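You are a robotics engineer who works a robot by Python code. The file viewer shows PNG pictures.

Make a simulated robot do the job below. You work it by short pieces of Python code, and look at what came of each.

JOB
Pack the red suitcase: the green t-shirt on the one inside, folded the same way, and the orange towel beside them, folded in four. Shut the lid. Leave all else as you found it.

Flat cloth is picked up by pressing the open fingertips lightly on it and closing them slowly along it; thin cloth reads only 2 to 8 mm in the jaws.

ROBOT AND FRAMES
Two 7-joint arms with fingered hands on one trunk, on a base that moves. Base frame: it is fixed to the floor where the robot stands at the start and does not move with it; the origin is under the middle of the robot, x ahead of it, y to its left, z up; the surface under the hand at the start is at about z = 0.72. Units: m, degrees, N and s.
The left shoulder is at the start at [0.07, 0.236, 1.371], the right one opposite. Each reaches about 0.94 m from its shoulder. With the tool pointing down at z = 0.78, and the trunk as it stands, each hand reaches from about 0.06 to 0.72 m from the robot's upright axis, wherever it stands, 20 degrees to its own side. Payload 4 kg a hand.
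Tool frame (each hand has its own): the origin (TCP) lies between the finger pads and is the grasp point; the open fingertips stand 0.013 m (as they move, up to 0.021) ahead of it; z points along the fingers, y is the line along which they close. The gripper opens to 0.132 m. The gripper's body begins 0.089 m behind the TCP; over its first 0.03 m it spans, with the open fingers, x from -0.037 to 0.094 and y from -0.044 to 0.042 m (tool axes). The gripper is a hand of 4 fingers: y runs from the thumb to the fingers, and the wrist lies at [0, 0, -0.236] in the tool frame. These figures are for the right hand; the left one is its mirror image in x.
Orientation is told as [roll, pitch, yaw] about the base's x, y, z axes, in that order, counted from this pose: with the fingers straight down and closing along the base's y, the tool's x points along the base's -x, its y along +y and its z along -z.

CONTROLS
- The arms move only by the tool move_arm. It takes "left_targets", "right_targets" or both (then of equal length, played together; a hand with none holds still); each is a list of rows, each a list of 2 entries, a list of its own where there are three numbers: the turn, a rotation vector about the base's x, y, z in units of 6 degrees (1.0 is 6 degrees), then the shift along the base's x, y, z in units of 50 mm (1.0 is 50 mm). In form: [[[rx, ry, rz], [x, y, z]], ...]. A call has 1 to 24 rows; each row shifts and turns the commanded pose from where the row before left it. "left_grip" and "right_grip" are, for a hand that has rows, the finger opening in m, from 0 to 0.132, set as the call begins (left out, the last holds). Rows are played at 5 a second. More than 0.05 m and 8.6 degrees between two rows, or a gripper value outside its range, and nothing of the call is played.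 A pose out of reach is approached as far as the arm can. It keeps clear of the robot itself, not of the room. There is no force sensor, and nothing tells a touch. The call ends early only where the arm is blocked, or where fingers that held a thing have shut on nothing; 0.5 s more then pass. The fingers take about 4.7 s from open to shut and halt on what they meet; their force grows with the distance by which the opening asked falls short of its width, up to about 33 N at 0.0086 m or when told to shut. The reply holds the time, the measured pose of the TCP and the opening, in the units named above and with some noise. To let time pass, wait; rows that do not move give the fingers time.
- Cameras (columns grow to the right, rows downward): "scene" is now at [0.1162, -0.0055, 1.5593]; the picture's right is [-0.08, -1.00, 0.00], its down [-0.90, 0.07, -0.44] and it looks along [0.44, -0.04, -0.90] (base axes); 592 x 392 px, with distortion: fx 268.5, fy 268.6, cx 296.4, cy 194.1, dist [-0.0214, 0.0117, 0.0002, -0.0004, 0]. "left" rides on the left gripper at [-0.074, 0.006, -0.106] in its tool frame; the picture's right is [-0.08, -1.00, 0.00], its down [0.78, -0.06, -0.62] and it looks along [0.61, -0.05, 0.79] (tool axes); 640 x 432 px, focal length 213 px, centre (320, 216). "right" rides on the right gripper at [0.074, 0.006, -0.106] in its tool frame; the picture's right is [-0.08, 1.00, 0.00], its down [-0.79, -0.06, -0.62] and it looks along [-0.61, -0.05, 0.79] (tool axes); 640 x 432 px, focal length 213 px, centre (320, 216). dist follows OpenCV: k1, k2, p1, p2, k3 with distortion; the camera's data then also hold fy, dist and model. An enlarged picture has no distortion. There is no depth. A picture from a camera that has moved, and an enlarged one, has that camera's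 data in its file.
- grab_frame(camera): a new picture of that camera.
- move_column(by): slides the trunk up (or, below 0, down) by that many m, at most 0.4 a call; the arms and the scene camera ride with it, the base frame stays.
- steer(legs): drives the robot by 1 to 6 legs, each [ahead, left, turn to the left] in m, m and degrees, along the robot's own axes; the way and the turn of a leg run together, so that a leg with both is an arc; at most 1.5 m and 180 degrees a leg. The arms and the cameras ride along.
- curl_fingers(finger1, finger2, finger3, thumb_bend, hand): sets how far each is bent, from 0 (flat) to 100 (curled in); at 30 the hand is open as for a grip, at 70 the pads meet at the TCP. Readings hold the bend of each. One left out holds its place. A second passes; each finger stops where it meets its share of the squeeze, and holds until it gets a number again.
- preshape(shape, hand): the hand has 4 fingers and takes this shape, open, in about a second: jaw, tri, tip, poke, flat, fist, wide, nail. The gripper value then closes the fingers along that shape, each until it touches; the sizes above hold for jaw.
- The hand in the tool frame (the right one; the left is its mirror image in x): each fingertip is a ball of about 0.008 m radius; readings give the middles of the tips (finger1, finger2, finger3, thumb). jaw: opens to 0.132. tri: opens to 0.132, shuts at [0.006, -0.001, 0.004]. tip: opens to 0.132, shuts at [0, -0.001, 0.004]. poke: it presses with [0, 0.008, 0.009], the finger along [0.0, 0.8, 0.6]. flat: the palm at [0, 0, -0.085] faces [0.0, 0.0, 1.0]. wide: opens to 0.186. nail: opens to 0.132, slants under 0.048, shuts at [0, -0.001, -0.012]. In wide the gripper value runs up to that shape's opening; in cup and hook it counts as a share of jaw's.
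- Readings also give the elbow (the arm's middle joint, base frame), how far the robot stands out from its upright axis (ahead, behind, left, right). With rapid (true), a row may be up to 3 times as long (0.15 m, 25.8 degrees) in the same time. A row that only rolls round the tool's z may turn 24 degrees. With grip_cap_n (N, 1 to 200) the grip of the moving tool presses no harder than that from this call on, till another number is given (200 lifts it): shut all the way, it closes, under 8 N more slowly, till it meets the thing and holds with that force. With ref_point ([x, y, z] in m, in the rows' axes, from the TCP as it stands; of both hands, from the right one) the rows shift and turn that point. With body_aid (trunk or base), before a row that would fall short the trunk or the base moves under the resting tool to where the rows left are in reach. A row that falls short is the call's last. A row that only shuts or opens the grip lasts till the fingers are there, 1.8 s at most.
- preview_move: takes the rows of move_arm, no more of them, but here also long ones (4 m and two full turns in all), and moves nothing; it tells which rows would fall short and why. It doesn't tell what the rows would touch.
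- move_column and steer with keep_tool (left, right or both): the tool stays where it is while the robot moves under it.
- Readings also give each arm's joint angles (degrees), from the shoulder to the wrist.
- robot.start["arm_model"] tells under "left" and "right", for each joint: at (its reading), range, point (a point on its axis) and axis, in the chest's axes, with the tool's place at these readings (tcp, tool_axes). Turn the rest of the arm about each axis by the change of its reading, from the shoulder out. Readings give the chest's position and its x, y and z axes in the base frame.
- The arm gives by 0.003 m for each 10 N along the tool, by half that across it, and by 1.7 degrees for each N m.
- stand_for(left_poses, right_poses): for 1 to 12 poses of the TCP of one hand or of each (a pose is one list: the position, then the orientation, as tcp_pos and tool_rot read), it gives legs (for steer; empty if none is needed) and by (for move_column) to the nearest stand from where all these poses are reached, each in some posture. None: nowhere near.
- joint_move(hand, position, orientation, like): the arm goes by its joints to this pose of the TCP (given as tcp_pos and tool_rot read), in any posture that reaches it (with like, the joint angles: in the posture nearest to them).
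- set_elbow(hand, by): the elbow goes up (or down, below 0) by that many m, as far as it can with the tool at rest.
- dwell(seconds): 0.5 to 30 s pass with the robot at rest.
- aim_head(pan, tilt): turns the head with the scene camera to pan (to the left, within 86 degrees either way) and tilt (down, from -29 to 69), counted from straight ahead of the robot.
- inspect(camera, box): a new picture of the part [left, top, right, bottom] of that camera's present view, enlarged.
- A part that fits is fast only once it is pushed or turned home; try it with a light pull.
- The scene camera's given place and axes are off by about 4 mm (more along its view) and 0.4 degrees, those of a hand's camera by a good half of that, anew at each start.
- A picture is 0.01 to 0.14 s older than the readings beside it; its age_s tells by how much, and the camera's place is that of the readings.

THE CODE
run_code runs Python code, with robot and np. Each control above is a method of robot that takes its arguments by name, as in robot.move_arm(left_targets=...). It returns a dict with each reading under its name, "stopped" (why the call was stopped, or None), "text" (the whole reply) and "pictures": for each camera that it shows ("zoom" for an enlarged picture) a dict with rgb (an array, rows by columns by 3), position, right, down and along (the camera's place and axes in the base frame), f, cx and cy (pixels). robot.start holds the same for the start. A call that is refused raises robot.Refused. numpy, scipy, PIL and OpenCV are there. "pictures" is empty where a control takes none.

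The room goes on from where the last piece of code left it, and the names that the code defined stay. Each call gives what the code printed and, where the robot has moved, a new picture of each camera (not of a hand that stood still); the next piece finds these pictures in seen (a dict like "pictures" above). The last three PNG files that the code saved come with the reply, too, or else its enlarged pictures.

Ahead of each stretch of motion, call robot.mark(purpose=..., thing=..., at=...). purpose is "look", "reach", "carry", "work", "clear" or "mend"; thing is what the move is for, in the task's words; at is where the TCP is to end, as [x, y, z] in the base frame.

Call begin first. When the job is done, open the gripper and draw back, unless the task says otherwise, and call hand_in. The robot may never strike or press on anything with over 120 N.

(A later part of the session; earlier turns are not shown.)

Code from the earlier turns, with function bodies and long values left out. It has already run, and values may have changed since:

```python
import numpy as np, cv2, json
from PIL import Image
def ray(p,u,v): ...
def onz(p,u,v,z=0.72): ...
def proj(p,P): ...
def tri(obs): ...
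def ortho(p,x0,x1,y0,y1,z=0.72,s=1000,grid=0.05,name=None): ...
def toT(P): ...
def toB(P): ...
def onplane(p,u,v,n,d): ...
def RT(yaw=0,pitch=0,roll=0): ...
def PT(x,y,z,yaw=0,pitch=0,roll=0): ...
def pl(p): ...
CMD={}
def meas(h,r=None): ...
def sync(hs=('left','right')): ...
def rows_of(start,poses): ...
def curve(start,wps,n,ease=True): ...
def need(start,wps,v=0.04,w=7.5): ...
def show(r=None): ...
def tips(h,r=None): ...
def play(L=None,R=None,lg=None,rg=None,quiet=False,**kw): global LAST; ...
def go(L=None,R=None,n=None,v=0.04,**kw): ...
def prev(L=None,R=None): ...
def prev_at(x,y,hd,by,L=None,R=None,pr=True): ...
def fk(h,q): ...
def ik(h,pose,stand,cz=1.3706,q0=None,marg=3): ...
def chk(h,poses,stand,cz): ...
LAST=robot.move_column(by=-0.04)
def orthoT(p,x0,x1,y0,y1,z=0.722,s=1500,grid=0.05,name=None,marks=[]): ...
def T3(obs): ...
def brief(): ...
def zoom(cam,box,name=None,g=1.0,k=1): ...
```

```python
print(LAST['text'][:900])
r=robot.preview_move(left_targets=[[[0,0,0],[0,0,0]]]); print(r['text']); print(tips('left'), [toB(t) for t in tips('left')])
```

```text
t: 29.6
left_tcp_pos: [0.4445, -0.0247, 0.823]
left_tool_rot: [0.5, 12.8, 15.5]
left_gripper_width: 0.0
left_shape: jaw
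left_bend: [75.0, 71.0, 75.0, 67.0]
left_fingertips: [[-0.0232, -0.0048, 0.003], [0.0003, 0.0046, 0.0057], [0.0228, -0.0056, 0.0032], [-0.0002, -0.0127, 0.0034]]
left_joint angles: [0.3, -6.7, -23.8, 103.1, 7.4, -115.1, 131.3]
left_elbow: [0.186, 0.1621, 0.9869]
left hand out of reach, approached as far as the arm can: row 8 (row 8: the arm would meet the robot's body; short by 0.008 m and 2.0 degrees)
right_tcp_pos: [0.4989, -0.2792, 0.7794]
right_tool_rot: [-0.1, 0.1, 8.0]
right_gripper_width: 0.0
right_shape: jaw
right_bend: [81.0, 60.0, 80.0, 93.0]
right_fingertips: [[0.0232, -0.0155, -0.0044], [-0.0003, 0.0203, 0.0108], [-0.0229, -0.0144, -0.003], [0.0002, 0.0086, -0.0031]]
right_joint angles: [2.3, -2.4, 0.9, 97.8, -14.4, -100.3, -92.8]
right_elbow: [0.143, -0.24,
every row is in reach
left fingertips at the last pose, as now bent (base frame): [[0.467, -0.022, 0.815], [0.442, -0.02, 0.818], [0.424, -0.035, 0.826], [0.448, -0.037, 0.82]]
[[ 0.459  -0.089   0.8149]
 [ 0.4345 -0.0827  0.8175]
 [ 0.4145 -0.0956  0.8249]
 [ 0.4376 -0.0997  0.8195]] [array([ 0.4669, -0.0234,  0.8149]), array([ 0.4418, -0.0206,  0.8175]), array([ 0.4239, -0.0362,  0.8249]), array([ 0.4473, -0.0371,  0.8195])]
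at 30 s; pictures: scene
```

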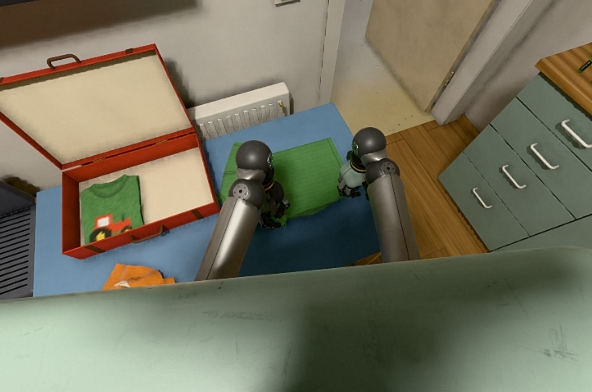

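```python
sync(['left'])
class Short(Exception): pass
def play(L=None,R=None,lg=None,rg=None,quiet=False,check=True,**kw):
    global LAST
    n=len(L or R); i=0
    if check:
        st=max(1,int(np.ceil(n/24))); idx=list(range(n-1,-1,-st))[::-1]
        a={}
        if L: a['left_targets']=rows_of(CMD['left'],[L[j] for j in idx])
        if R: a['right_targets']=rows_of(CMD['right'],[R[j] for j in idx])
        t=robot.preview_move(**a)['text']
        if 'every row is in reach' not in t: raise Short(' | '.join(l for l in t.split('\n') if 'fingertips' not in l))
    while i<n:
        m=n-i if n-i<=24 else min(24,(n-i+1)//2)
        a=dict(kw)
        if L: 
            a['left_targets']=rows_of(CMD['left'],L[i:i+m])
            if lg is not None and i==0: a['left_grip']=lg
        if R: 
            a['right_targets']=rows_of(CMD['right'],R[i:i+m])
            if rg is not None and i==0: a['right_grip']=rg
        LAST=robot.move_arm(**a)
        if L: CMD['left']=L[i+m-1]
        if R: CMD['right']=R[i+m-1]
        i+=m
        if LAST['stopped'] or 'out of reach' in LAST['text']:
            print([l for l in LAST['text'].split('\n') if 'reach' in l or 'stop' in l],LAST['stopped']); show()
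            sync([h for h,x in (('left',L),('right',R)) if x]); raise Short('stopped')
    if not quiet: show()
    return LAST
go(L=[PT(0.49,-0.087,0.818,-5,7),PT(0.535,-0.087,0.795,-15,6),PT(0.56,-0.087,0.768,-22,6)],R=[PT(0.485,-0.349,0.772,0,8),PT(0.508,-0.351,0.756,0,15)],n=10)
z=zoom('scene',[210,130,400,270],'c.png',0.8,2)
```

```text
t 32.5 stopped None base [0.0591, -0.0079, -8.5] chest z 1.3301
  left T [ 0.5595 -0.0872  0.7684] rpy [ -0.1   6.3 -21.7] err mm [-0.5 -0.3  0.4] w 0.0 bend [75.0, 71.0, 75.0, 67.0] q [14.3, -6.8, -17.1, 79.4, -3.5, -101.0, 106.6]
  right T [ 0.508  -0.3509  0.7568] rpy [ 0.  14.8 -0.2] err mm [0.  0.1 0.8] w 0.0 bend [81.0, 60.0, 80.0, 93.0] q [21.5, -1.6, -4.0, 68.4, -12.4, -104.6, -89.6]
at 33 s; pictures: scene, right, left, c.png
```

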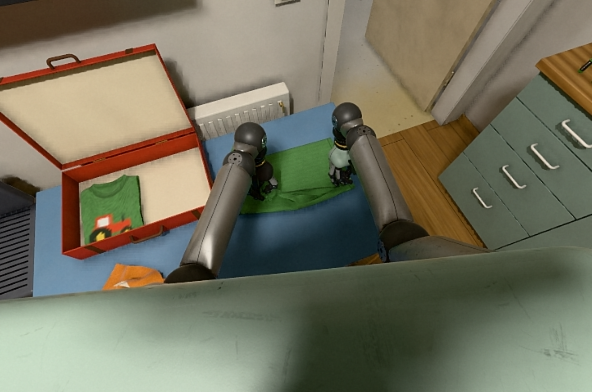

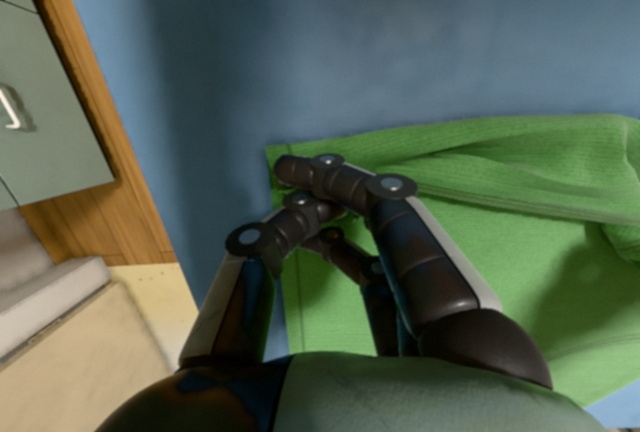

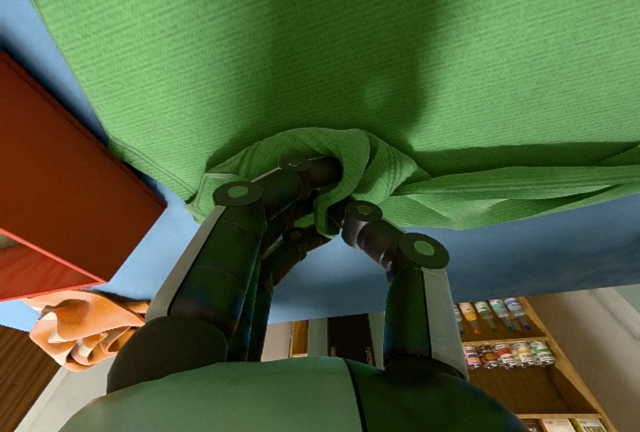

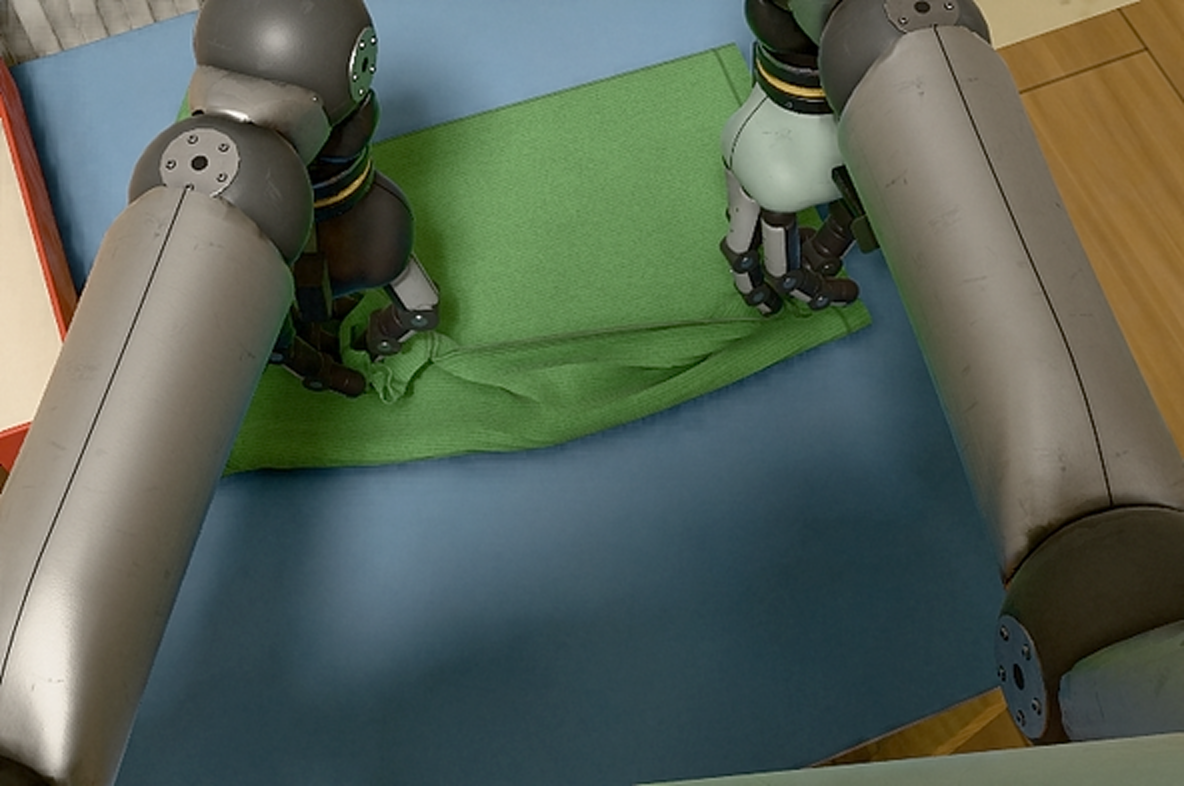

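```python
orthoT(z,0.38,0.80,-0.45,0.1,z=0.725,s=2000,name='o1.png',marks=list(tips('left'))+list(tips('right')))
zoom('right',[230,80,640,300],'b.png',0.8,1.7); zoom('left',[150,80,640,260],'a.png',0.8,1.7);
```

```text
at 33 s; pictures: o1.png, b.png, a.png
```

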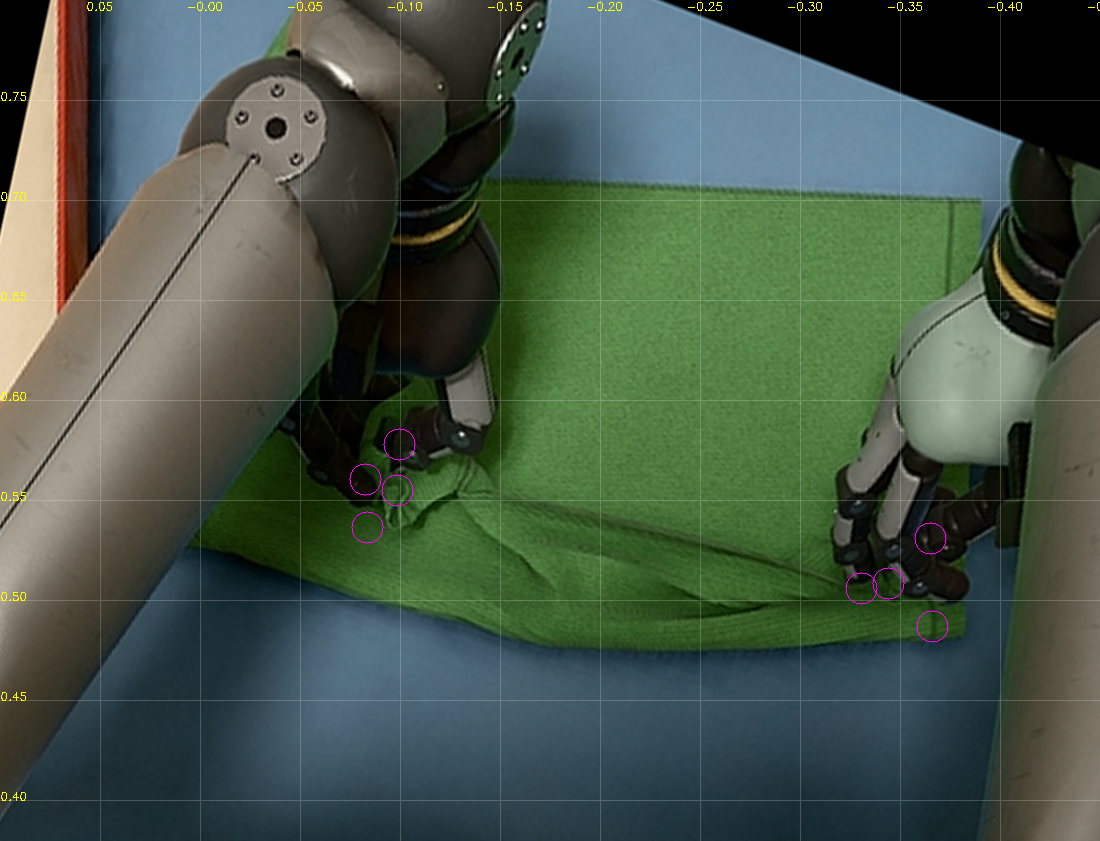

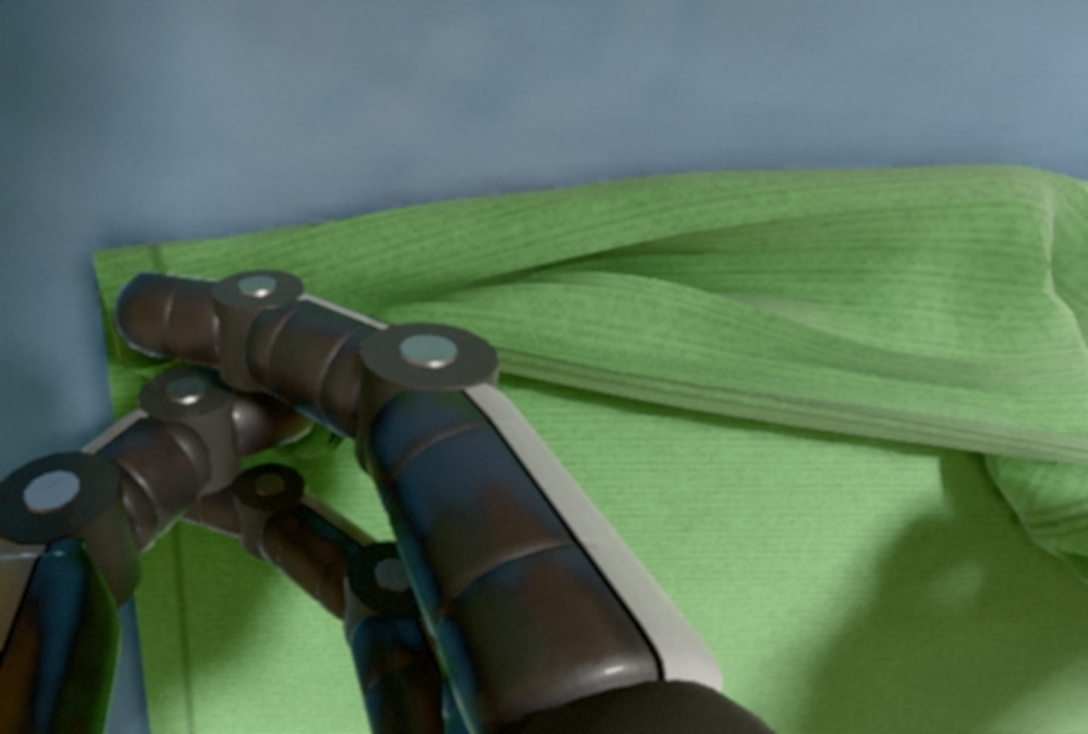

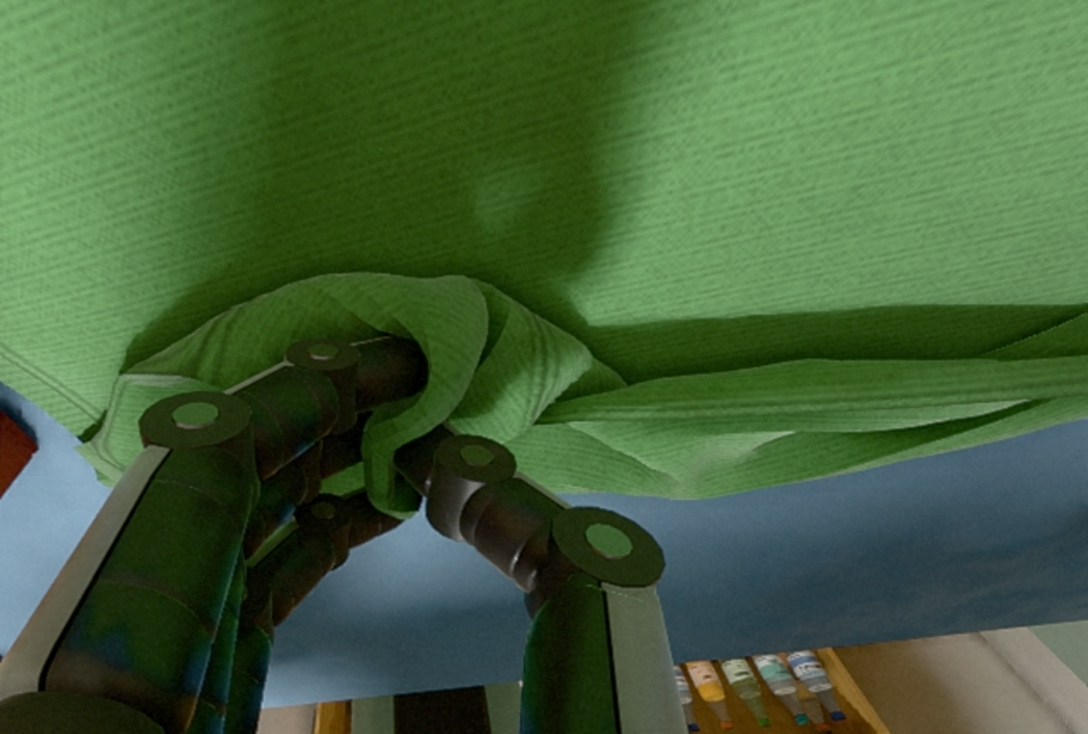

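```python
robot.mark(purpose='mend',thing='green t-shirt: near fold too deep, let the pinched edge turn over',at=[float(v) for v in toB([0.43,-0.087,0.80])])
LAST=robot.curl_fingers(finger1=40,finger3=40,hand='left'); show()
LAST=robot.curl_fingers(finger1=40,finger3=40,hand='right'); show()
z=zoom('scene',[210,130,400,270],'c.png',0.8,2)
```

```text
t 33.8 stopped None base [0.0591, -0.0079, -8.5] chest z 1.3301
  left T [ 0.5604 -0.0876  0.7686] rpy [ -0.    6.3 -22.1] err mm [ 0.5 -0.6  0.6] w 0.0203 bend [66.0, 71.0, 66.0, 67.0] q [14.5, -6.8, -17.2, 79.2, -3.7, -101.0, 106.4]
  right T [ 0.5079 -0.351   0.7568] rpy [ 0.  14.8 -0.2] err mm [-0.1  0.   0.8] w 0.0 bend [81.0, 60.0, 80.0, 93.0] q [21.5, -1.6, -4.0, 68.4, -12.4, -104.6, -89.6]
t 35.1 stopped None base [0.0591, -0.0079, -8.5] chest z 1.3301
  left T [ 0.5604 -0.0876  0.7685] rpy [ -0.    6.3 -22.1] err mm [ 0.5 -0.6  0.5] w 0.0382 bend [53.0, 70.0, 54.0, 67.0] q [14.5, -6.8, -17.2, 79.2, -3.7, -101.0, 106.4]
  right T [ 0.508  -0.351   0.7568] rpy [-0.  14.7 -0.2] err mm [0.  0.  0.8] w 0.0229 bend [52.0, 60.0, 53.0, 93.0] q [21.5, -1.6, -4.0, 68.4, -12.4, -104.6, -89.6]
at 35 s; pictures: scene, right, left, c.png
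```

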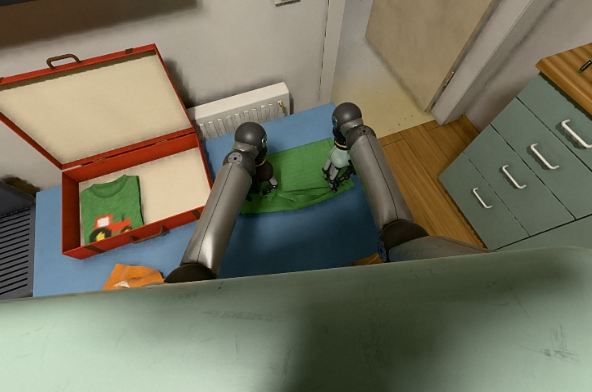

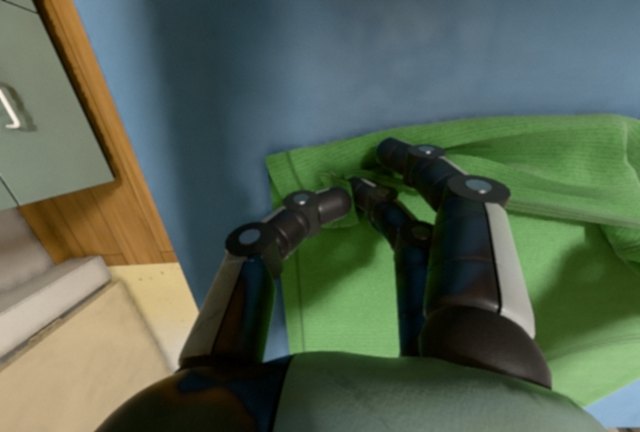

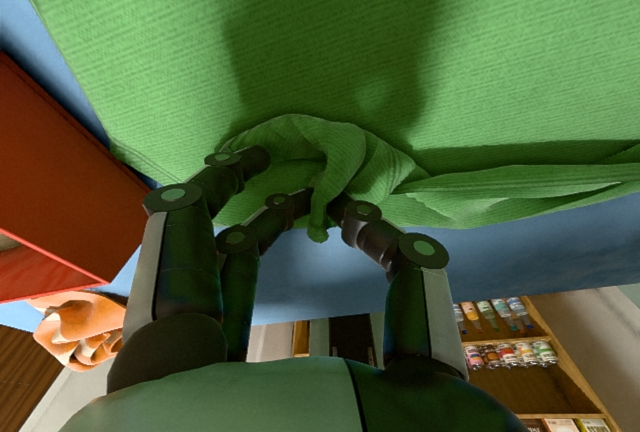

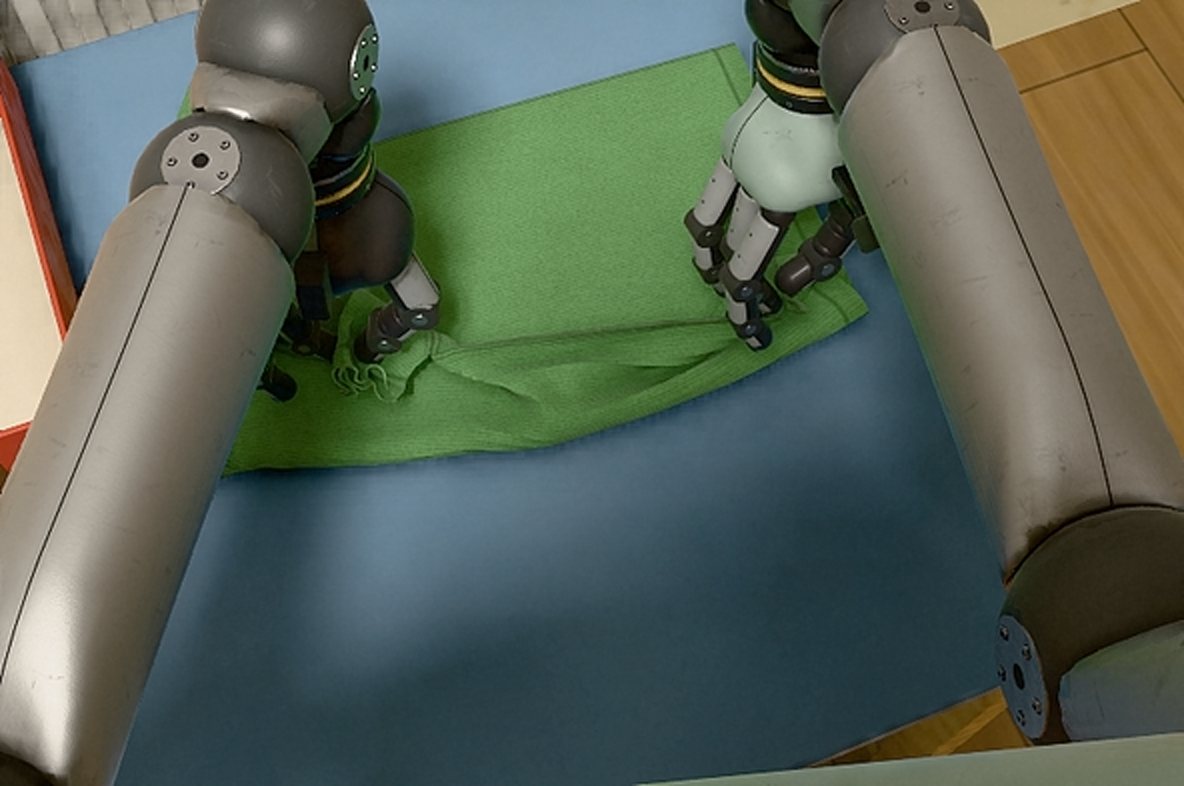

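```python
zoom('right',[240,110,440,250],'b.png',0.7,1.7); zoom('left',[210,90,450,260],'a.png',0.7,1.7); zoom('scene',[305,160,365,205],'c.png',0.7,1.7)
print(LAST['right_fingertips'],LAST['left_fingertips'])
```

```text
[[0.0229, 0.036, 0.0095], [-0.0003, 0.0203, 0.0108], [-0.023, 0.0337, 0.0084], [0.0001, 0.0077, -0.0031]] [[-0.0237, 0.0343, 0.0089], [-0.0006, 0.0064, 0.0059], [0.023, 0.0331, 0.0092], [-0.0003, -0.0133, 0.0023]]
at 35 s; pictures: b.png, a.png, c.png
```

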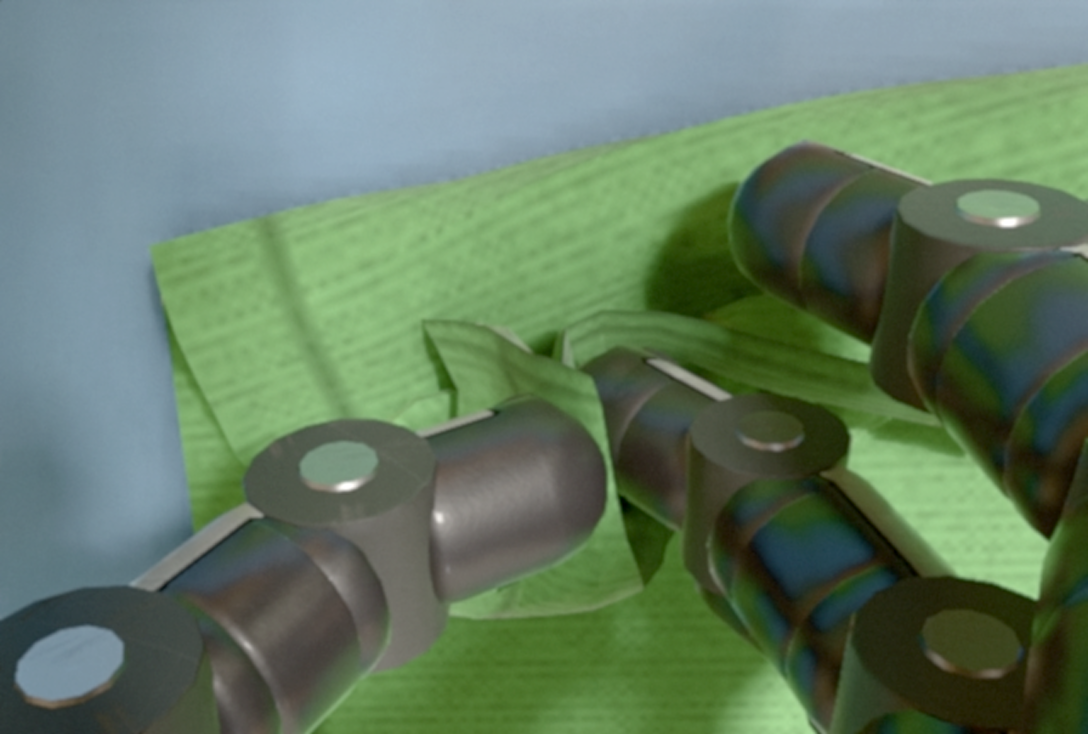

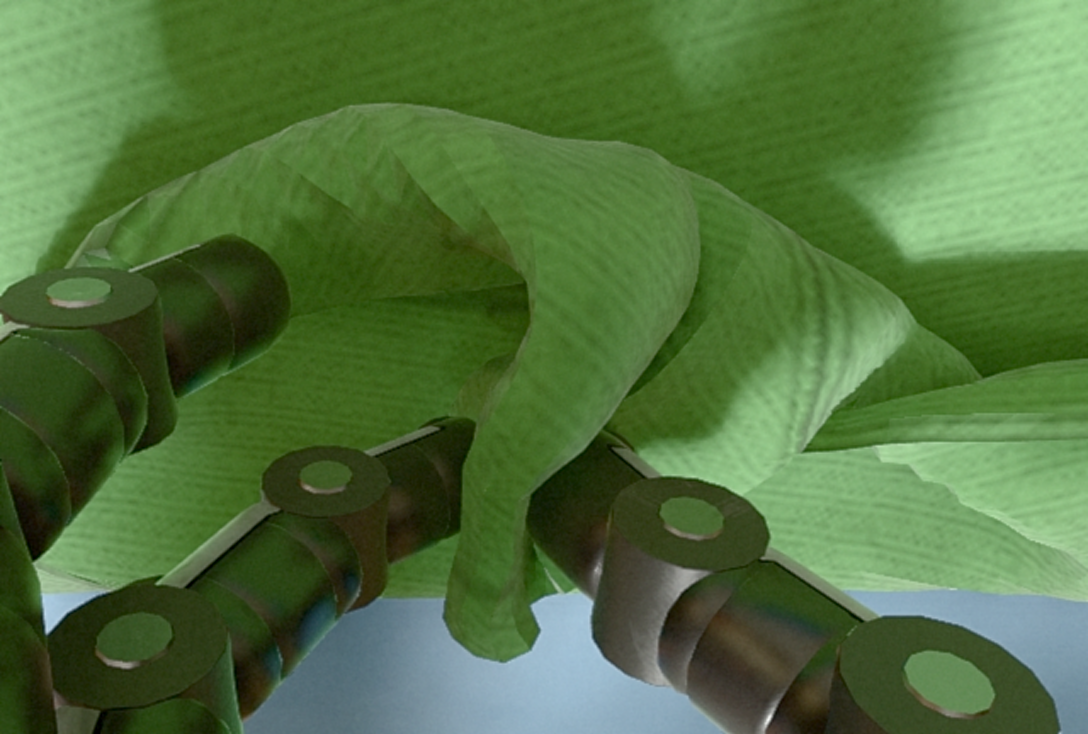

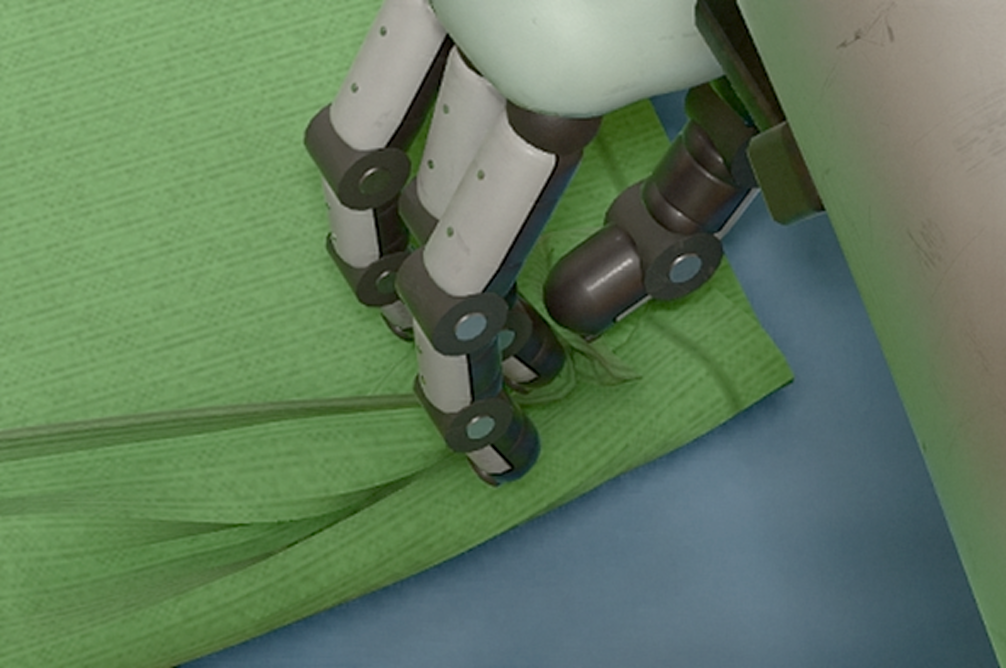

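```python
robot.mark(purpose='mend',thing='green t-shirt: lay the near side back flat',at=[float(v) for v in toB([0.335,-0.092,0.745])])
go(L=[PT(0.51,-0.087,0.805,-10,2),PT(0.44,-0.088,0.815,8,0),PT(0.38,-0.09,0.785,22,0),PT(0.335,-0.092,0.750,28,0,1)],
   R=[PT(0.48,-0.352,0.772,0,8),PT(0.445,-0.354,0.776,0,3),PT(0.41,-0.356,0.765,0,0),PT(0.385,-0.358,0.750,0,0)],n=16)
z=zoom('scene',[210,130,400,270],'c.png',0.8,2)
orthoT(z,0.28,0.82,-0.45,0.1,z=0.723,s=1500,name='o1.png');
```

```text
t 39.0 stopped None base [0.0591, -0.0079, -8.5] chest z 1.3307
  left T [ 0.3355 -0.0923  0.7504] rpy [ 1.   0.4 28.3] err mm [ 0.6 -0.2  0.4] w 0.0583 bend [40.0, 70.0, 40.0, 67.0] q [-2.6, 10.5, -57.6, 105.6, 32.6, -97.3, 160.3]
  right T [ 0.3842 -0.3579  0.7505] rpy [-0.1  0.4 -0. ] err mm [-0.8 -0.   0.5] w 0.0373 bend [40.0, 60.0, 40.0, 74.0] q [-8.0, -2.5, 5.8, 103.9, -17.3, -96.3, -95.3]
at 39 s; pictures: scene, right, left, c.png, o1.png
```

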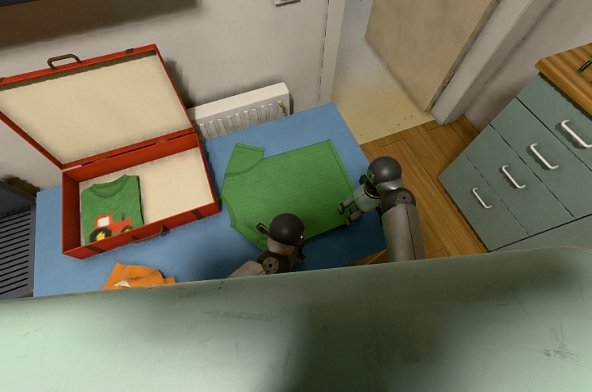

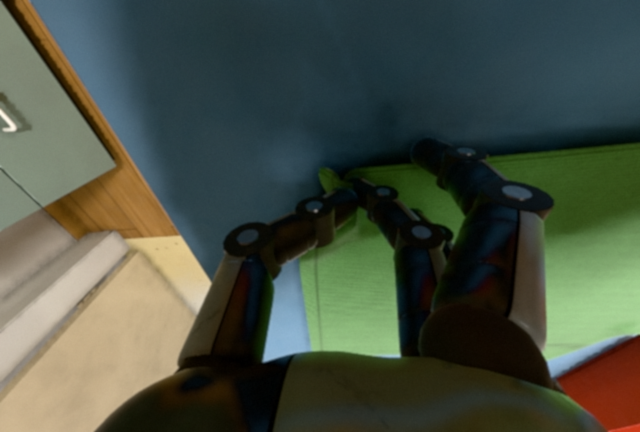

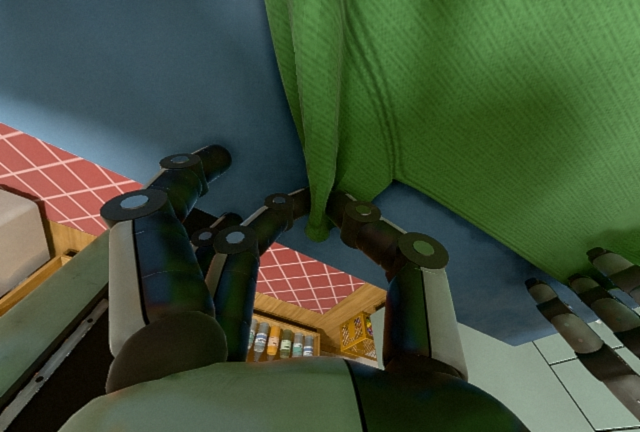

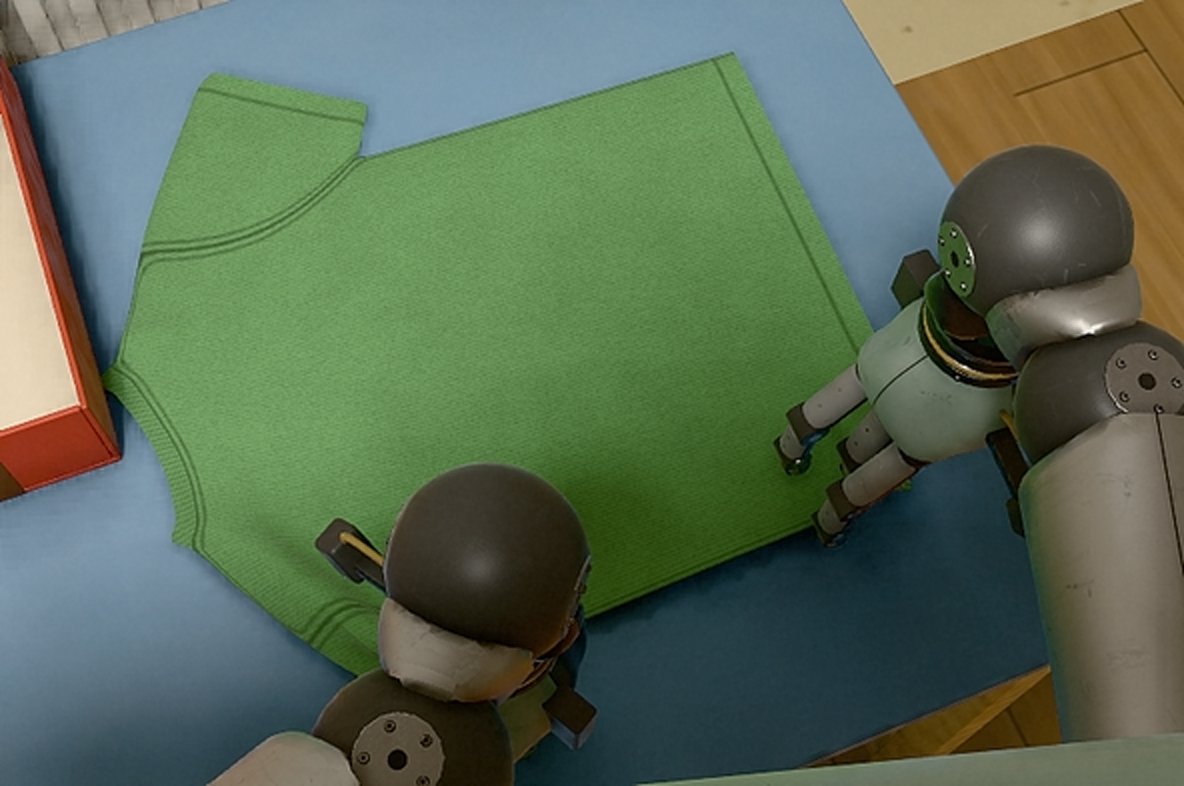

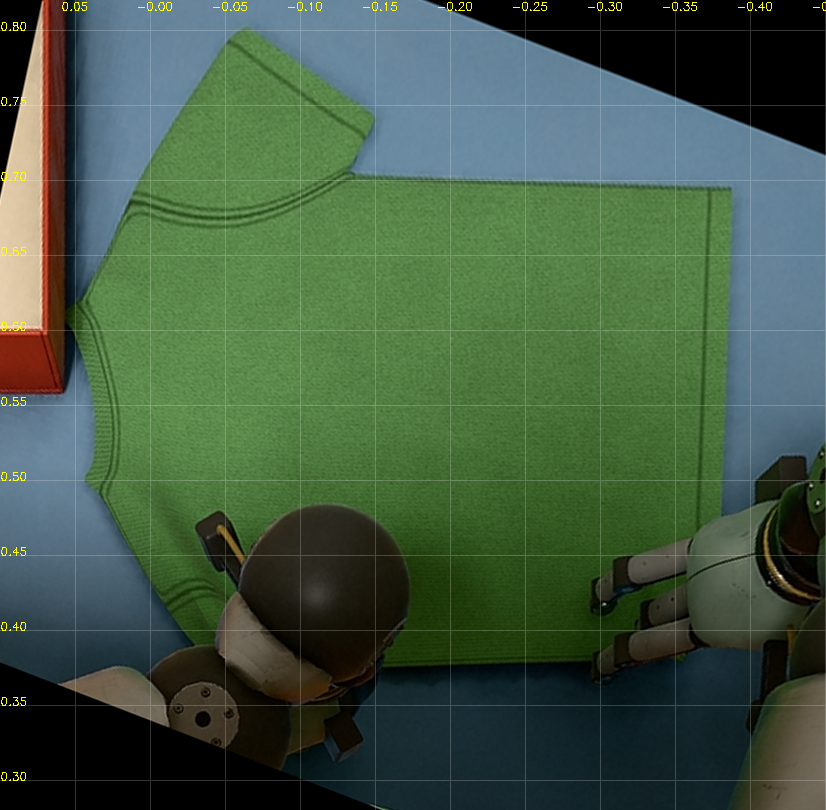

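```python
Lp=curve(CMD['left'],[PT(0.335,-0.092,0.7365,28,0,1)],3); Lp+= [Lp[-1]]*8
Rp=curve(CMD['right'],[PT(0.385,-0.356,0.7375)],3); Rp+=curve(Rp[-1],[PT(0.385,-0.362,0.7375)],8)
play(Lp,Rp,lg=0.06,rg=0.05,quiet=True); brief()
go(L=[PT(0.33,-0.092,0.765,28,-10),PT(0.318,-0.092,0.78,28,-25)],R=[PT(0.383,-0.36,0.765,0,-10),PT(0.378,-0.355,0.78,0,-25)],n=7,quiet=True)
LAST=robot.preshape(shape='tip',hand='left'); LAST=robot.preshape(shape='tip',hand='right'); show()
print(LAST['right_fingertips'],LAST['left_fingertips'])
```

```text
41.8  | l cmd z 0.7365 dz 1.2 tipz [5.3 5.2 4.5 3.9] tipy [ 38.6  37.9  37.8 -39.2] w 0.0590 | r cmd z 0.7375 dz 0.9 tipz [5.5 4.7 5.2 2.7] tipy [ 32.3  32.6  33.4 -35.1] w 0.0508
Traceback (most recent call last):
  File "code27", line 5, in <module>
    go(L=[PT(0.33,-0.092,0.765,28,-10),PT(0.318,-0.092,0.78,28,-25)],R=[PT(0.383,-0.36,0.765,0,-10),PT(0.378,-0.355,0.78,0,-25)],n=7,quiet=True)
    ~~^^^^^^^^^^^^^^^^^^^^^^^^^^^^^^^^^^^^^^^^^^^^^^^^^^^^^^^^^^^^^^^^^^^^^^^^^^^^^^^^^^^^^^^^^^^^^^^^^^^^^^^^^^^^^^^^^^^^^^^^^^^^^^^^^^^^^^^^^^
  File "code5", line 69, in go
    return play(curve(CMD['left'],L,n) if L else None,curve(CMD['right'],R,n) if R else None,**kw)
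  File "code22", line 13, in play
    if 'every row is in reach' not in t: raise Short(' | '.join(l for l in t.split('\n') if 'fingertips' not in l))
                                         ^^^^^^^^^^^^^^^^^^^^^^^^^^^^^^^^^^^^^^^^^^^^^^^^^^^^^^^^^^^^^^^^^^^^^^^^^^
Short: left hand would fall short: row 6 (row 6: joint 6, 7 at its end (1 is at the shoulder); short by 0.006 m and 4.0 degrees; another posture of the arm reaches the last pose; with body_aid the robot looks for a place from which the rows are in reach)
at 42 s; pictures: scene, right, left
```

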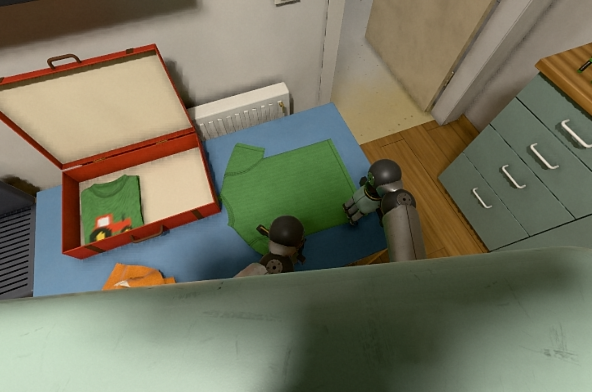

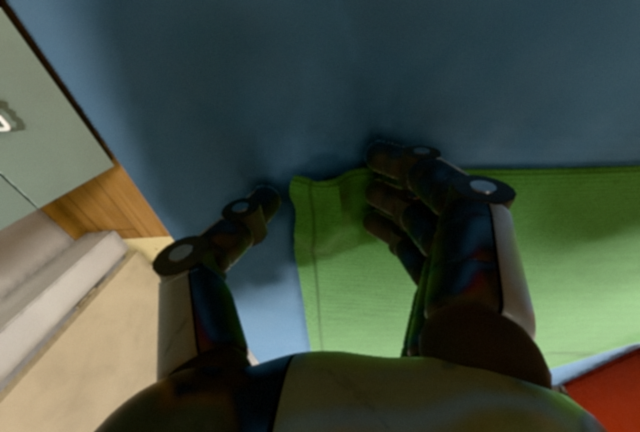

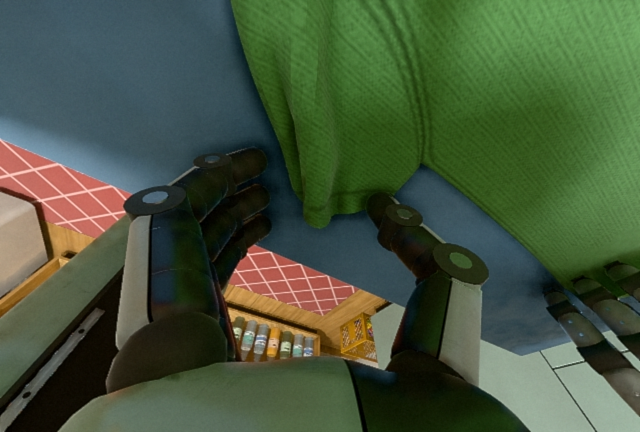

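```python
zl=zoom('left',[220,80,460,250],'a.png',0.65,1.7)
gl=seen['left']; gr=seen['right']
a=orthoT(gl,0.26,0.46,-0.2,0.02,z=0.725,s=2500,marks=tips('left')); b=orthoT(gr,0.32,0.52,-0.43,-0.23,z=0.724,s=2500,marks=tips('right'))
Image.fromarray((255*(np.hstack([a[:499],b[:499]])/255)**0.7).astype(np.uint8)).save('o1.png')
def pv(L=None,R=None):
    a={}
    if L: a['left_targets']=rows_of(CMD['left'],L)
    if R: a['right_targets']=rows_of(CMD['right'],R)
    t=robot.preview_move(**a)['text']; return ' | '.join(l[:150] for l in t.split('\n') if 'fingertips' not in l)
for yaw in (20,10,0):
    for pt in (-20,-35):
        print(yaw,pt,pv([PT(0.325,-0.09,0.76,yaw,pt),PT(0.318,-0.09,0.735,yaw,pt)]))
for pt in (-20,-35,-45): print(pt,pv(None,[PT(0.385,-0.35,0.76,0,pt),PT(0.382,-0.35,0.735,0,pt)]))
```

```text
20 -20 every row is in reach
20 -35 left hand would fall short: row 1, 2 (row 1: joint 6, 7 at its end (1 is at the shoulder); short by 0.008 m and 8.0 degrees; another posture of the ar
10 -20 every row is in reach
10 -35 left hand would fall short: row 1 (row 1: joint 5, 6, 7 at its end (1 is at the shoulder); short by 0.004 m and 4.0 degrees; another posture of the ar
0 -20 every row is in reach
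0 -35 every row is in reach
-20 every row is in reach
-35 every row is in reach
-45 every row is in reach
at 42 s; pictures: scene, a.png, o1.png
```

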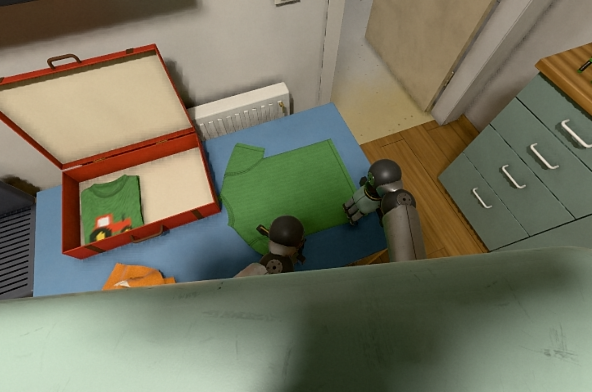

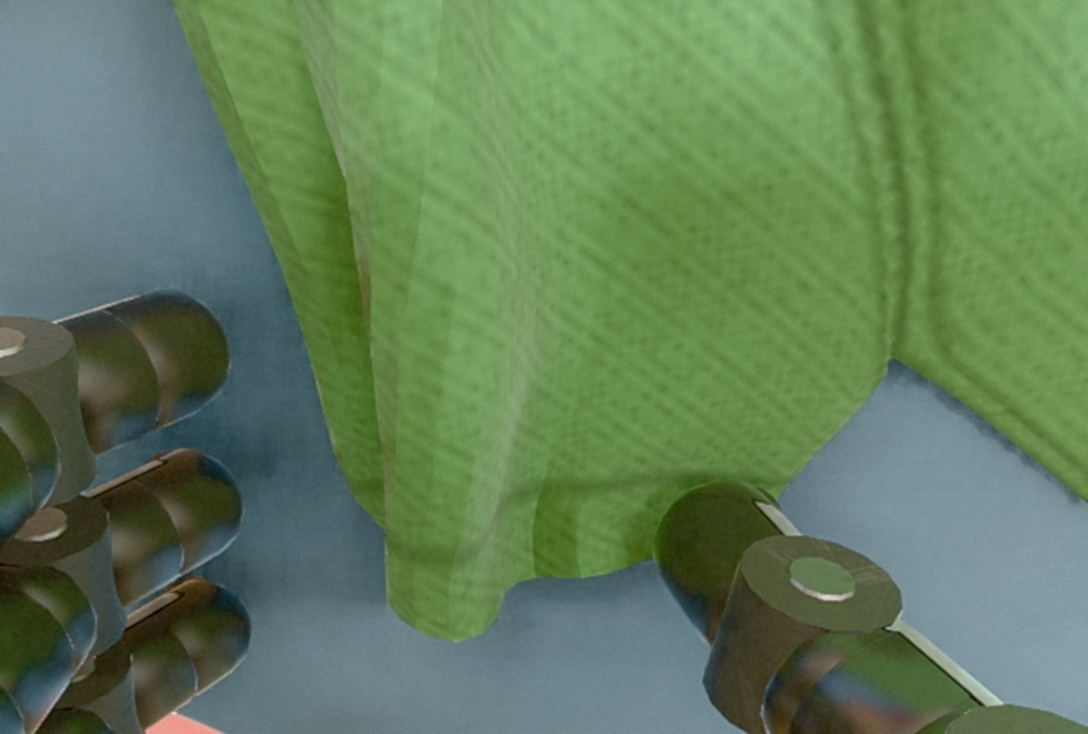

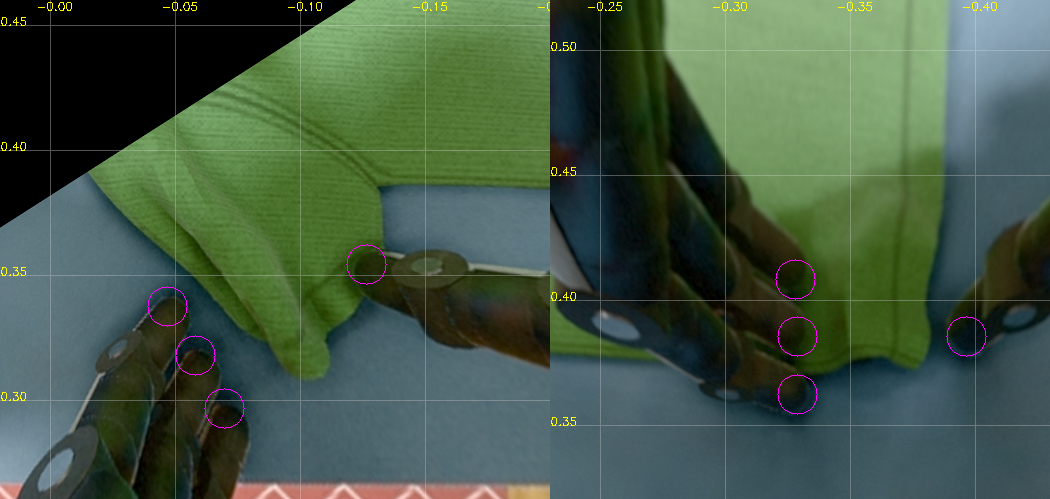

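```python
robot.mark(purpose='reach',thing='green t-shirt, edge of near cuff and near hem corner',at=[float(v) for v in toB([0.327,-0.096,0.736])])
go(L=[PT(0.33,-0.093,0.762,22,-10),PT(0.322,-0.096,0.772,14,-23)],R=[PT(0.383,-0.358,0.76,0,-12),PT(0.378,-0.346,0.772,0,-38)],n=8,quiet=True)
LAST=robot.preshape(shape='tip',hand='left'); LAST=robot.preshape(shape='tip',hand='right'); show()
Lp=curve(CMD['left'],[PT(0.324,-0.096,0.755,14,-23)],14); Rp=curve(CMD['right'],[PT(0.379,-0.346,0.752,0,-38)],14)
play(Lp,Rp,lg=0.04,rg=0.038,grip_cap_n=10)
print(LAST['right_fingertips'],LAST['left_fingertips']); print(tips('left'),tips('right'))
```

```text
t 46.4 stopped None base [0.0591, -0.0079, -8.5] chest z 1.331
  left T [ 0.3224 -0.0964  0.7733] rpy [  0.1 -22.8  13.8] err mm [ 0.5 -0.3  1.3] w 0.1318 bend [2.0, 30.0, 1.0, 30.0] q [37.8, 8.2, -119.6, 104.1, 64.3, -108.8, 172.6]
  right T [ 0.3778 -0.3464  0.7729] rpy [  0.3 -37.9  -0. ] err mm [-0.2 -0.4  0.9] w 0.1309 bend [5.0, 31.0, 5.0, 32.0] q [-31.9, 3.5, 10.1, 117.1, -30.1, -44.7, -81.4]
t 51.7 stopped None base [0.0591, -0.0079, -8.5] chest z 1.331
  left T [ 0.3244 -0.0968  0.7556] rpy [  0.1 -22.8  13.8] err mm [ 0.5 -0.7  0.6] w 0.0403 bend [1.0, 58.0, 0.0, 58.0] q [34.5, 8.6, -117.5, 100.7, 64.7, -105.5, 169.8]
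  right T [ 0.379  -0.3464  0.7525] rpy [  0.3 -37.9  -0. ] err mm [ 0.  -0.4  0.5] w 0.0394 bend [3.0, 59.0, 1.0, 58.0] q [-31.2, 3.5, 9.0, 113.3, -27.4, -42.3, -84.0]
[[0.0231, 0.1007, -0.0091], [-0.0001, 0.027, 0.0048], [-0.023, 0.1027, -0.013], [0.0004, -0.0287, 0.0027]] [[-0.023, 0.1022, -0.0122], [-0.0003, 0.028, 0.0056], [0.023, 0.102, -0.0115], [-0.0004, -0.0302, 0.0038]]
[[ 0.316   0.0064  0.7759]
 [ 0.3201 -0.069   0.7506]
 [ 0.2751 -0.0039  0.7575]
 [ 0.3334 -0.1257  0.7522]] [[ 0.3548 -0.2457  0.7459]
 [ 0.3819 -0.3193  0.7489]
 [ 0.3888 -0.2437  0.7773]
 [ 0.3804 -0.375   0.75  ]]
at 52 s; pictures: scene, right, left
```

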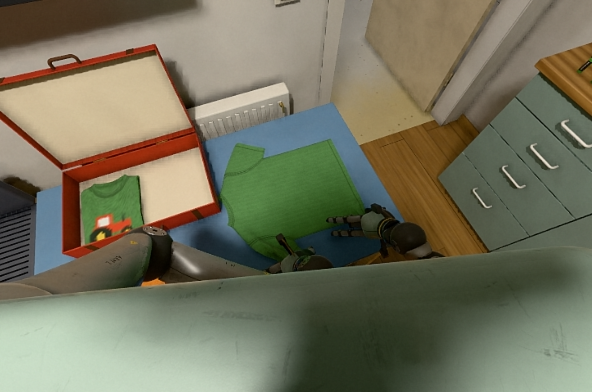

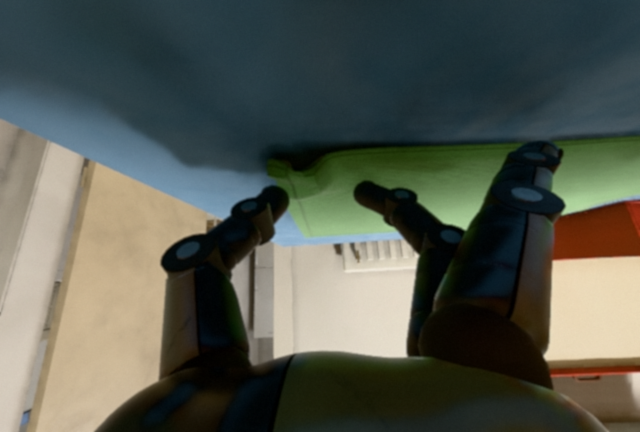

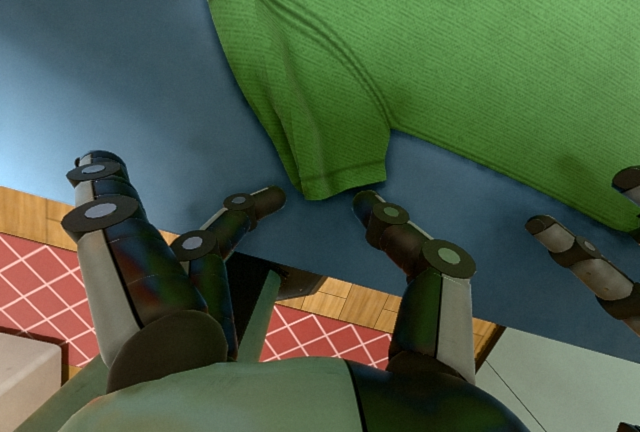

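```python
gl=seen['left']; gr=seen['right']
a=orthoT(gl,0.26,0.46,-0.2,0.02,z=0.727,s=2500,marks=tips('left')); b=orthoT(gr,0.32,0.52,-0.43,-0.23,z=0.725,s=2500,marks=tips('right'))
Image.fromarray((255*(np.hstack([a[:499],b[:499]])/255)**0.7).astype(np.uint8)).save('o1.png')
zoom('left',[240,110,440,250],'a.png',0.65,1.4); zoom('right',[240,110,440,250],'b.png',0.65,1.4); print(LAST['left_elbow'],LAST['right_elbow'])
```

```text
[0.35, 0.2171, 1.036] [-0.06, -0.251, 1.0191]
at 52 s; pictures: o1.png, a.png, b.png
```

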